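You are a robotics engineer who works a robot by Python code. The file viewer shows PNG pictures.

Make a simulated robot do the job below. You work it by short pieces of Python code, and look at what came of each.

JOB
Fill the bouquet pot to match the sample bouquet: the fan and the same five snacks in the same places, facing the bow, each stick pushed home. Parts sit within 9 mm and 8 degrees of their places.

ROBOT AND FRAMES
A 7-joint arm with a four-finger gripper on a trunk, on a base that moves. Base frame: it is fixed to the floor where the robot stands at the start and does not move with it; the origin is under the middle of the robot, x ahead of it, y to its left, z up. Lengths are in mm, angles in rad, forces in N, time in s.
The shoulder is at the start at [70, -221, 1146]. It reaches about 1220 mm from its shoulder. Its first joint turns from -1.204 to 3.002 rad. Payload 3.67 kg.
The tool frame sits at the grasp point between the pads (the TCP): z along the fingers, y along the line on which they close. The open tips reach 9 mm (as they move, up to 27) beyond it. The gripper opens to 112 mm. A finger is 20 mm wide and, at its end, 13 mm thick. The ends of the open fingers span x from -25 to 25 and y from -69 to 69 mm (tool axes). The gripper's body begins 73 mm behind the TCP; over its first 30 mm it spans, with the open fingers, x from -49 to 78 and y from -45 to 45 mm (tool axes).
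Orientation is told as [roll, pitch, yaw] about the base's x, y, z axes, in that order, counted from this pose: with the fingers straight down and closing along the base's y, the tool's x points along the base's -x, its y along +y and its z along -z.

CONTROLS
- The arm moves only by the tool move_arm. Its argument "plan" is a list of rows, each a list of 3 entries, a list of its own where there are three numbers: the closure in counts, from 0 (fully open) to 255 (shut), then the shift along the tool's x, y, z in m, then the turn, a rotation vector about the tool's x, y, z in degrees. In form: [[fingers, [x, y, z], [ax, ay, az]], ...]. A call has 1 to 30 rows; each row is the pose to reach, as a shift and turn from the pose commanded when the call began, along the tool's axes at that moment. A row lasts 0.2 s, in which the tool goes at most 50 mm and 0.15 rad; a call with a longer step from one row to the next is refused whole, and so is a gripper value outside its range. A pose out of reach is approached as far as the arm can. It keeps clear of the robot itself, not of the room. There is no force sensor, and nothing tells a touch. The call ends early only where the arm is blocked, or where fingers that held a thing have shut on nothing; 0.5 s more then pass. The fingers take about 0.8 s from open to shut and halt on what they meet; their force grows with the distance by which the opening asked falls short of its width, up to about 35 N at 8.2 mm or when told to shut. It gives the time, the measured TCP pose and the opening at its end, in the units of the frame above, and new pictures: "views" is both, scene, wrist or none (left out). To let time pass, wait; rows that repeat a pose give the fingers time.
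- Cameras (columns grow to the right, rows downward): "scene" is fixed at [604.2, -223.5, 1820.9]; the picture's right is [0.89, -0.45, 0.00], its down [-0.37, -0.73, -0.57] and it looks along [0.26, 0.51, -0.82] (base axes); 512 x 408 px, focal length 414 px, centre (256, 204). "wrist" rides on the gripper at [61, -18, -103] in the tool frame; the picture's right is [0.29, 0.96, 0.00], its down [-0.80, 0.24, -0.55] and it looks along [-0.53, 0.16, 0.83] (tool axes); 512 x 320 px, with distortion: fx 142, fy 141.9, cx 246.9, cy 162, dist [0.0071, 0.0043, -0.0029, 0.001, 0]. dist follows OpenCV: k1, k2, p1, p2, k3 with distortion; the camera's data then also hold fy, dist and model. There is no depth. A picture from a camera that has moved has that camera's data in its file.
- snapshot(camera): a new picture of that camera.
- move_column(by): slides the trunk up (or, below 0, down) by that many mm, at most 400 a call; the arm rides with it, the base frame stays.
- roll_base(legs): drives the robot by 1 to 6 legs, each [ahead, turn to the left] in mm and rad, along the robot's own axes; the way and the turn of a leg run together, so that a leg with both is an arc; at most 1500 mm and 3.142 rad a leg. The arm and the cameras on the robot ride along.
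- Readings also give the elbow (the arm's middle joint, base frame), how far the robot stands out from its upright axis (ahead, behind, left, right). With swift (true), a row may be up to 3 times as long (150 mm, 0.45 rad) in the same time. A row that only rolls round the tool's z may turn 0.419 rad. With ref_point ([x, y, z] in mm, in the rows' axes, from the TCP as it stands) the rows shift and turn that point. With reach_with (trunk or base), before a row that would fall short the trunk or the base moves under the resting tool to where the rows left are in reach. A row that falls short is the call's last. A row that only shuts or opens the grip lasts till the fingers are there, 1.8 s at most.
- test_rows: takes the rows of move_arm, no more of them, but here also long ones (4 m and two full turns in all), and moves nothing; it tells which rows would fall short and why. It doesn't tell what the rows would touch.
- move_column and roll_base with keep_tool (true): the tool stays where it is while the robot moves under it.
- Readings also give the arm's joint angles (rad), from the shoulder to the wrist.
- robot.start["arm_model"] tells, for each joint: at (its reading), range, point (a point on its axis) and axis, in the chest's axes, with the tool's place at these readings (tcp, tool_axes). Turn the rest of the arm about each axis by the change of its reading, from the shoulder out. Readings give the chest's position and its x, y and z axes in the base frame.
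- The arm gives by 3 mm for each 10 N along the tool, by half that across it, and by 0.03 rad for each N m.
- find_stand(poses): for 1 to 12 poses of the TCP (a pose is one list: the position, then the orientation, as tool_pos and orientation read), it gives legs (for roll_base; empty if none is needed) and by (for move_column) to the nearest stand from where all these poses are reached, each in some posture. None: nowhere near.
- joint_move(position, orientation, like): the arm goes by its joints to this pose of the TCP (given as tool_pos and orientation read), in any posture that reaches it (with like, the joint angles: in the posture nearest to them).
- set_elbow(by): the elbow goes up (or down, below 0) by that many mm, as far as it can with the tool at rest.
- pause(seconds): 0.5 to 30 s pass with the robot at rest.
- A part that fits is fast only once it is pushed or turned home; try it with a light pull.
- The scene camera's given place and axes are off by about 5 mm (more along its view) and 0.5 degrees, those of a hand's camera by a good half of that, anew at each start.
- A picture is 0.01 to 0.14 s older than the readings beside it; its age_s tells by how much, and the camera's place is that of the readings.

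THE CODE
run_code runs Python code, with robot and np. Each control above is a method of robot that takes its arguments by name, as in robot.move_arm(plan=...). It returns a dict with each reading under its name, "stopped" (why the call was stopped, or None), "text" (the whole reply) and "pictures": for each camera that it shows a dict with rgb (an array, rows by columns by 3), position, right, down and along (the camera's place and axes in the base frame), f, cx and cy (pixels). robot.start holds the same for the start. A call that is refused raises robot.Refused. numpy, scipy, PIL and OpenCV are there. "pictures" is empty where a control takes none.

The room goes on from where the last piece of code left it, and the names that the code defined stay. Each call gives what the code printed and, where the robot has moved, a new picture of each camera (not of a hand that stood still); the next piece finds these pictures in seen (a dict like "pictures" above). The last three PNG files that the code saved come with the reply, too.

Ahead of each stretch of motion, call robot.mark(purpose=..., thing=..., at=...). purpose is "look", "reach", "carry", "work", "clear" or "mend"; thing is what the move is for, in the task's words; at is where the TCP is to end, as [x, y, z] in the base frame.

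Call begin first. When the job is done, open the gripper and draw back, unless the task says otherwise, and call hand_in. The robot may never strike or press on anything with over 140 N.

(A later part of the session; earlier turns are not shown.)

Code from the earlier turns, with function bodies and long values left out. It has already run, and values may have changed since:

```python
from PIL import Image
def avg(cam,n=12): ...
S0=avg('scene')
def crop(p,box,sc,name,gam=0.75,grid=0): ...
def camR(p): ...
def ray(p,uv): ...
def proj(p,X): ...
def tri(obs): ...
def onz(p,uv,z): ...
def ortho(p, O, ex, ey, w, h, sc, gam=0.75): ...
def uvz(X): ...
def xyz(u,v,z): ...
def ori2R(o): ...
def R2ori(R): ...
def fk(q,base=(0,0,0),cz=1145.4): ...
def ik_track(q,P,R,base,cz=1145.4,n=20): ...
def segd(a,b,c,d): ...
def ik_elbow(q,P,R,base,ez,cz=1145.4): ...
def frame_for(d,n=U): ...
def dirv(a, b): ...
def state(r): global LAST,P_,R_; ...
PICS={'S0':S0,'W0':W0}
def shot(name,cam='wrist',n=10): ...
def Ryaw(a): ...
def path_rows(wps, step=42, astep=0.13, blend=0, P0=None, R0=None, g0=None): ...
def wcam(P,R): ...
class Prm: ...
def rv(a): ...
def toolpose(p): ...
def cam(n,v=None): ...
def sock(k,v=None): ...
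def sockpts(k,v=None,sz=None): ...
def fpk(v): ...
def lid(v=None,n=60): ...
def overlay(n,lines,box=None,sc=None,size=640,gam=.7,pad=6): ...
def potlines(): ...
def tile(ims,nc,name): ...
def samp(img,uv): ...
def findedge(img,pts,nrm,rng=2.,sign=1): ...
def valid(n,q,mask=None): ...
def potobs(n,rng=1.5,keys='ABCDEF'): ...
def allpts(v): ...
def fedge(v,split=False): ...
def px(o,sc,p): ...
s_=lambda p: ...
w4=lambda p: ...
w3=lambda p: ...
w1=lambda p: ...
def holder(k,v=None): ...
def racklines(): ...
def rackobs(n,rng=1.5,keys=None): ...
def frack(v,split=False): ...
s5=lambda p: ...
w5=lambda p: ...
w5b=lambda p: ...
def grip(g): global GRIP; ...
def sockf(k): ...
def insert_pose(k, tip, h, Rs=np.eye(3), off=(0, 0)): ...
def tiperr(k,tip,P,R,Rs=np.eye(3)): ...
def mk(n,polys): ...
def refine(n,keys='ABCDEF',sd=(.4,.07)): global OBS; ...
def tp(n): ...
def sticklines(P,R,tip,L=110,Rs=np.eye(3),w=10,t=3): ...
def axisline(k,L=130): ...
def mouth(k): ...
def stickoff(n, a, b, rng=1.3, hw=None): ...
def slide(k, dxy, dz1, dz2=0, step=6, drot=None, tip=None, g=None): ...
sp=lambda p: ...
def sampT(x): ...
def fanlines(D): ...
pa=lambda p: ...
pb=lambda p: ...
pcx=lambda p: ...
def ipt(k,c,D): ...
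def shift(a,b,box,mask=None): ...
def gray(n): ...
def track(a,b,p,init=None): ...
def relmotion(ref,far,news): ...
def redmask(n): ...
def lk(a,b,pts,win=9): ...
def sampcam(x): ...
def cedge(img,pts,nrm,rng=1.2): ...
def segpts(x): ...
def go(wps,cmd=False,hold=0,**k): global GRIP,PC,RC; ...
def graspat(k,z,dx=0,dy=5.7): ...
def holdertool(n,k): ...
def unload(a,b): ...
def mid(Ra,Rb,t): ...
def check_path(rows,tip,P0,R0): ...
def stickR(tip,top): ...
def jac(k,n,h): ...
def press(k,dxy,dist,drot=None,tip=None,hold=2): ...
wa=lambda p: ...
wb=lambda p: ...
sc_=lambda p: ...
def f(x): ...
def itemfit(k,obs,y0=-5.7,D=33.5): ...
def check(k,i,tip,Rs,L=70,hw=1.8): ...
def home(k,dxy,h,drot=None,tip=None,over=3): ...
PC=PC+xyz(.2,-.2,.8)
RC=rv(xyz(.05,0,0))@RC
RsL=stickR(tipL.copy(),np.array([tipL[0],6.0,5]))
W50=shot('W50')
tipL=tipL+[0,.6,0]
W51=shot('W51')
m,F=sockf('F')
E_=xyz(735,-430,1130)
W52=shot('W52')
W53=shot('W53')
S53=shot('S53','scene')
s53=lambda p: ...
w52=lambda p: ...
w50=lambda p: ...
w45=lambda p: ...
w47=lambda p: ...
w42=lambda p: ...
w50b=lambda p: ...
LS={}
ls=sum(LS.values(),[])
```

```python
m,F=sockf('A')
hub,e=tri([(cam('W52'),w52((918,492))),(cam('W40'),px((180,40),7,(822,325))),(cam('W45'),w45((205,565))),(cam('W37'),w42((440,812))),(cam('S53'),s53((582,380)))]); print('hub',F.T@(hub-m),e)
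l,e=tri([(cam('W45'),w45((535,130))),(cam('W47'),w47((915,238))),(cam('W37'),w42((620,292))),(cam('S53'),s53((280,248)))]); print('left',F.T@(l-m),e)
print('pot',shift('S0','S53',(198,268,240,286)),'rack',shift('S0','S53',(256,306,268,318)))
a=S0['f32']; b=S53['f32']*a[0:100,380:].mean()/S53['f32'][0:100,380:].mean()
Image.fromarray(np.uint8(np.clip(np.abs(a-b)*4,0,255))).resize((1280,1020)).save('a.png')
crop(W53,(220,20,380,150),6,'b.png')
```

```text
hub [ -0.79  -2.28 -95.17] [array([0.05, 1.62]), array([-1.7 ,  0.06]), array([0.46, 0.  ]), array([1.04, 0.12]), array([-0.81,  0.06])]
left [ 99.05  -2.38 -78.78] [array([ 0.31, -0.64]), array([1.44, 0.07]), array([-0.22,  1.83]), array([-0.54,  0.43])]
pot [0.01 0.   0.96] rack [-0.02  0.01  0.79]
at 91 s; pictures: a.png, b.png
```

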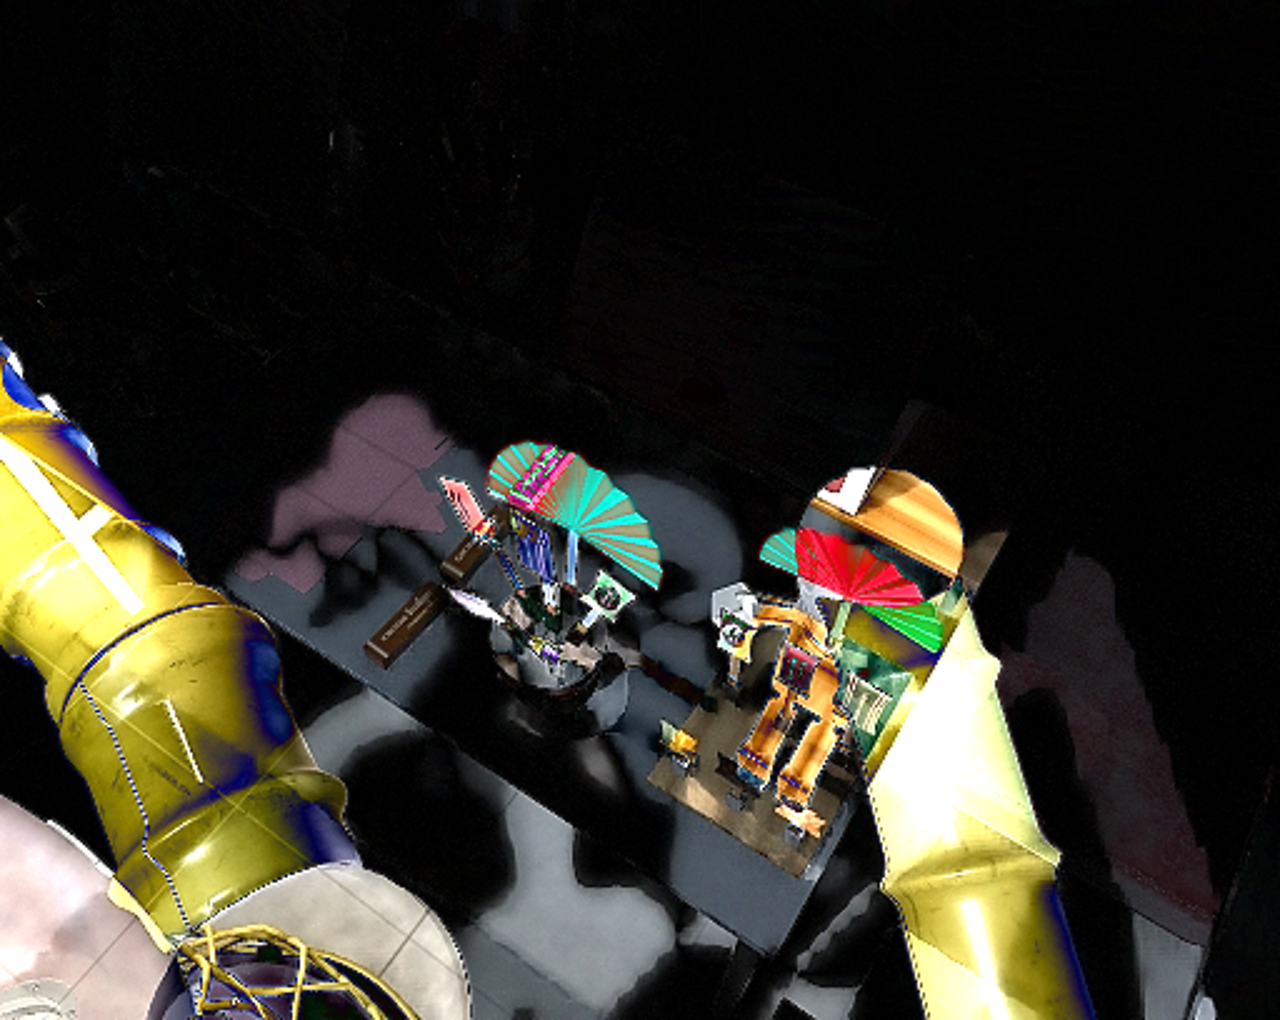

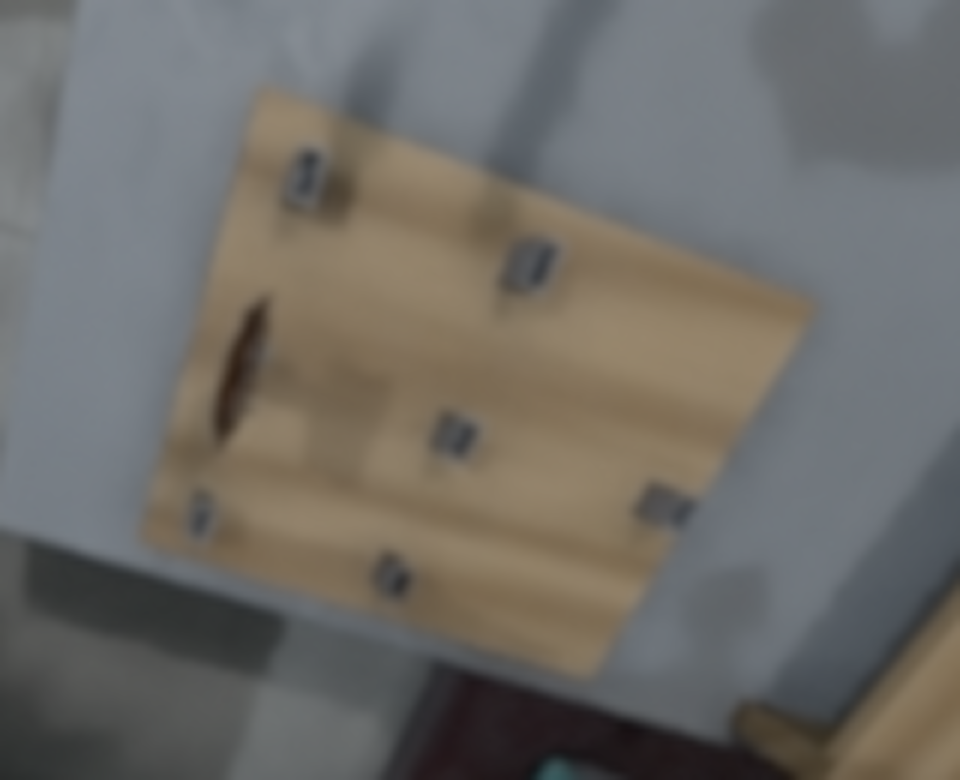

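Request:
hand_in()

```text
Handed in.
```

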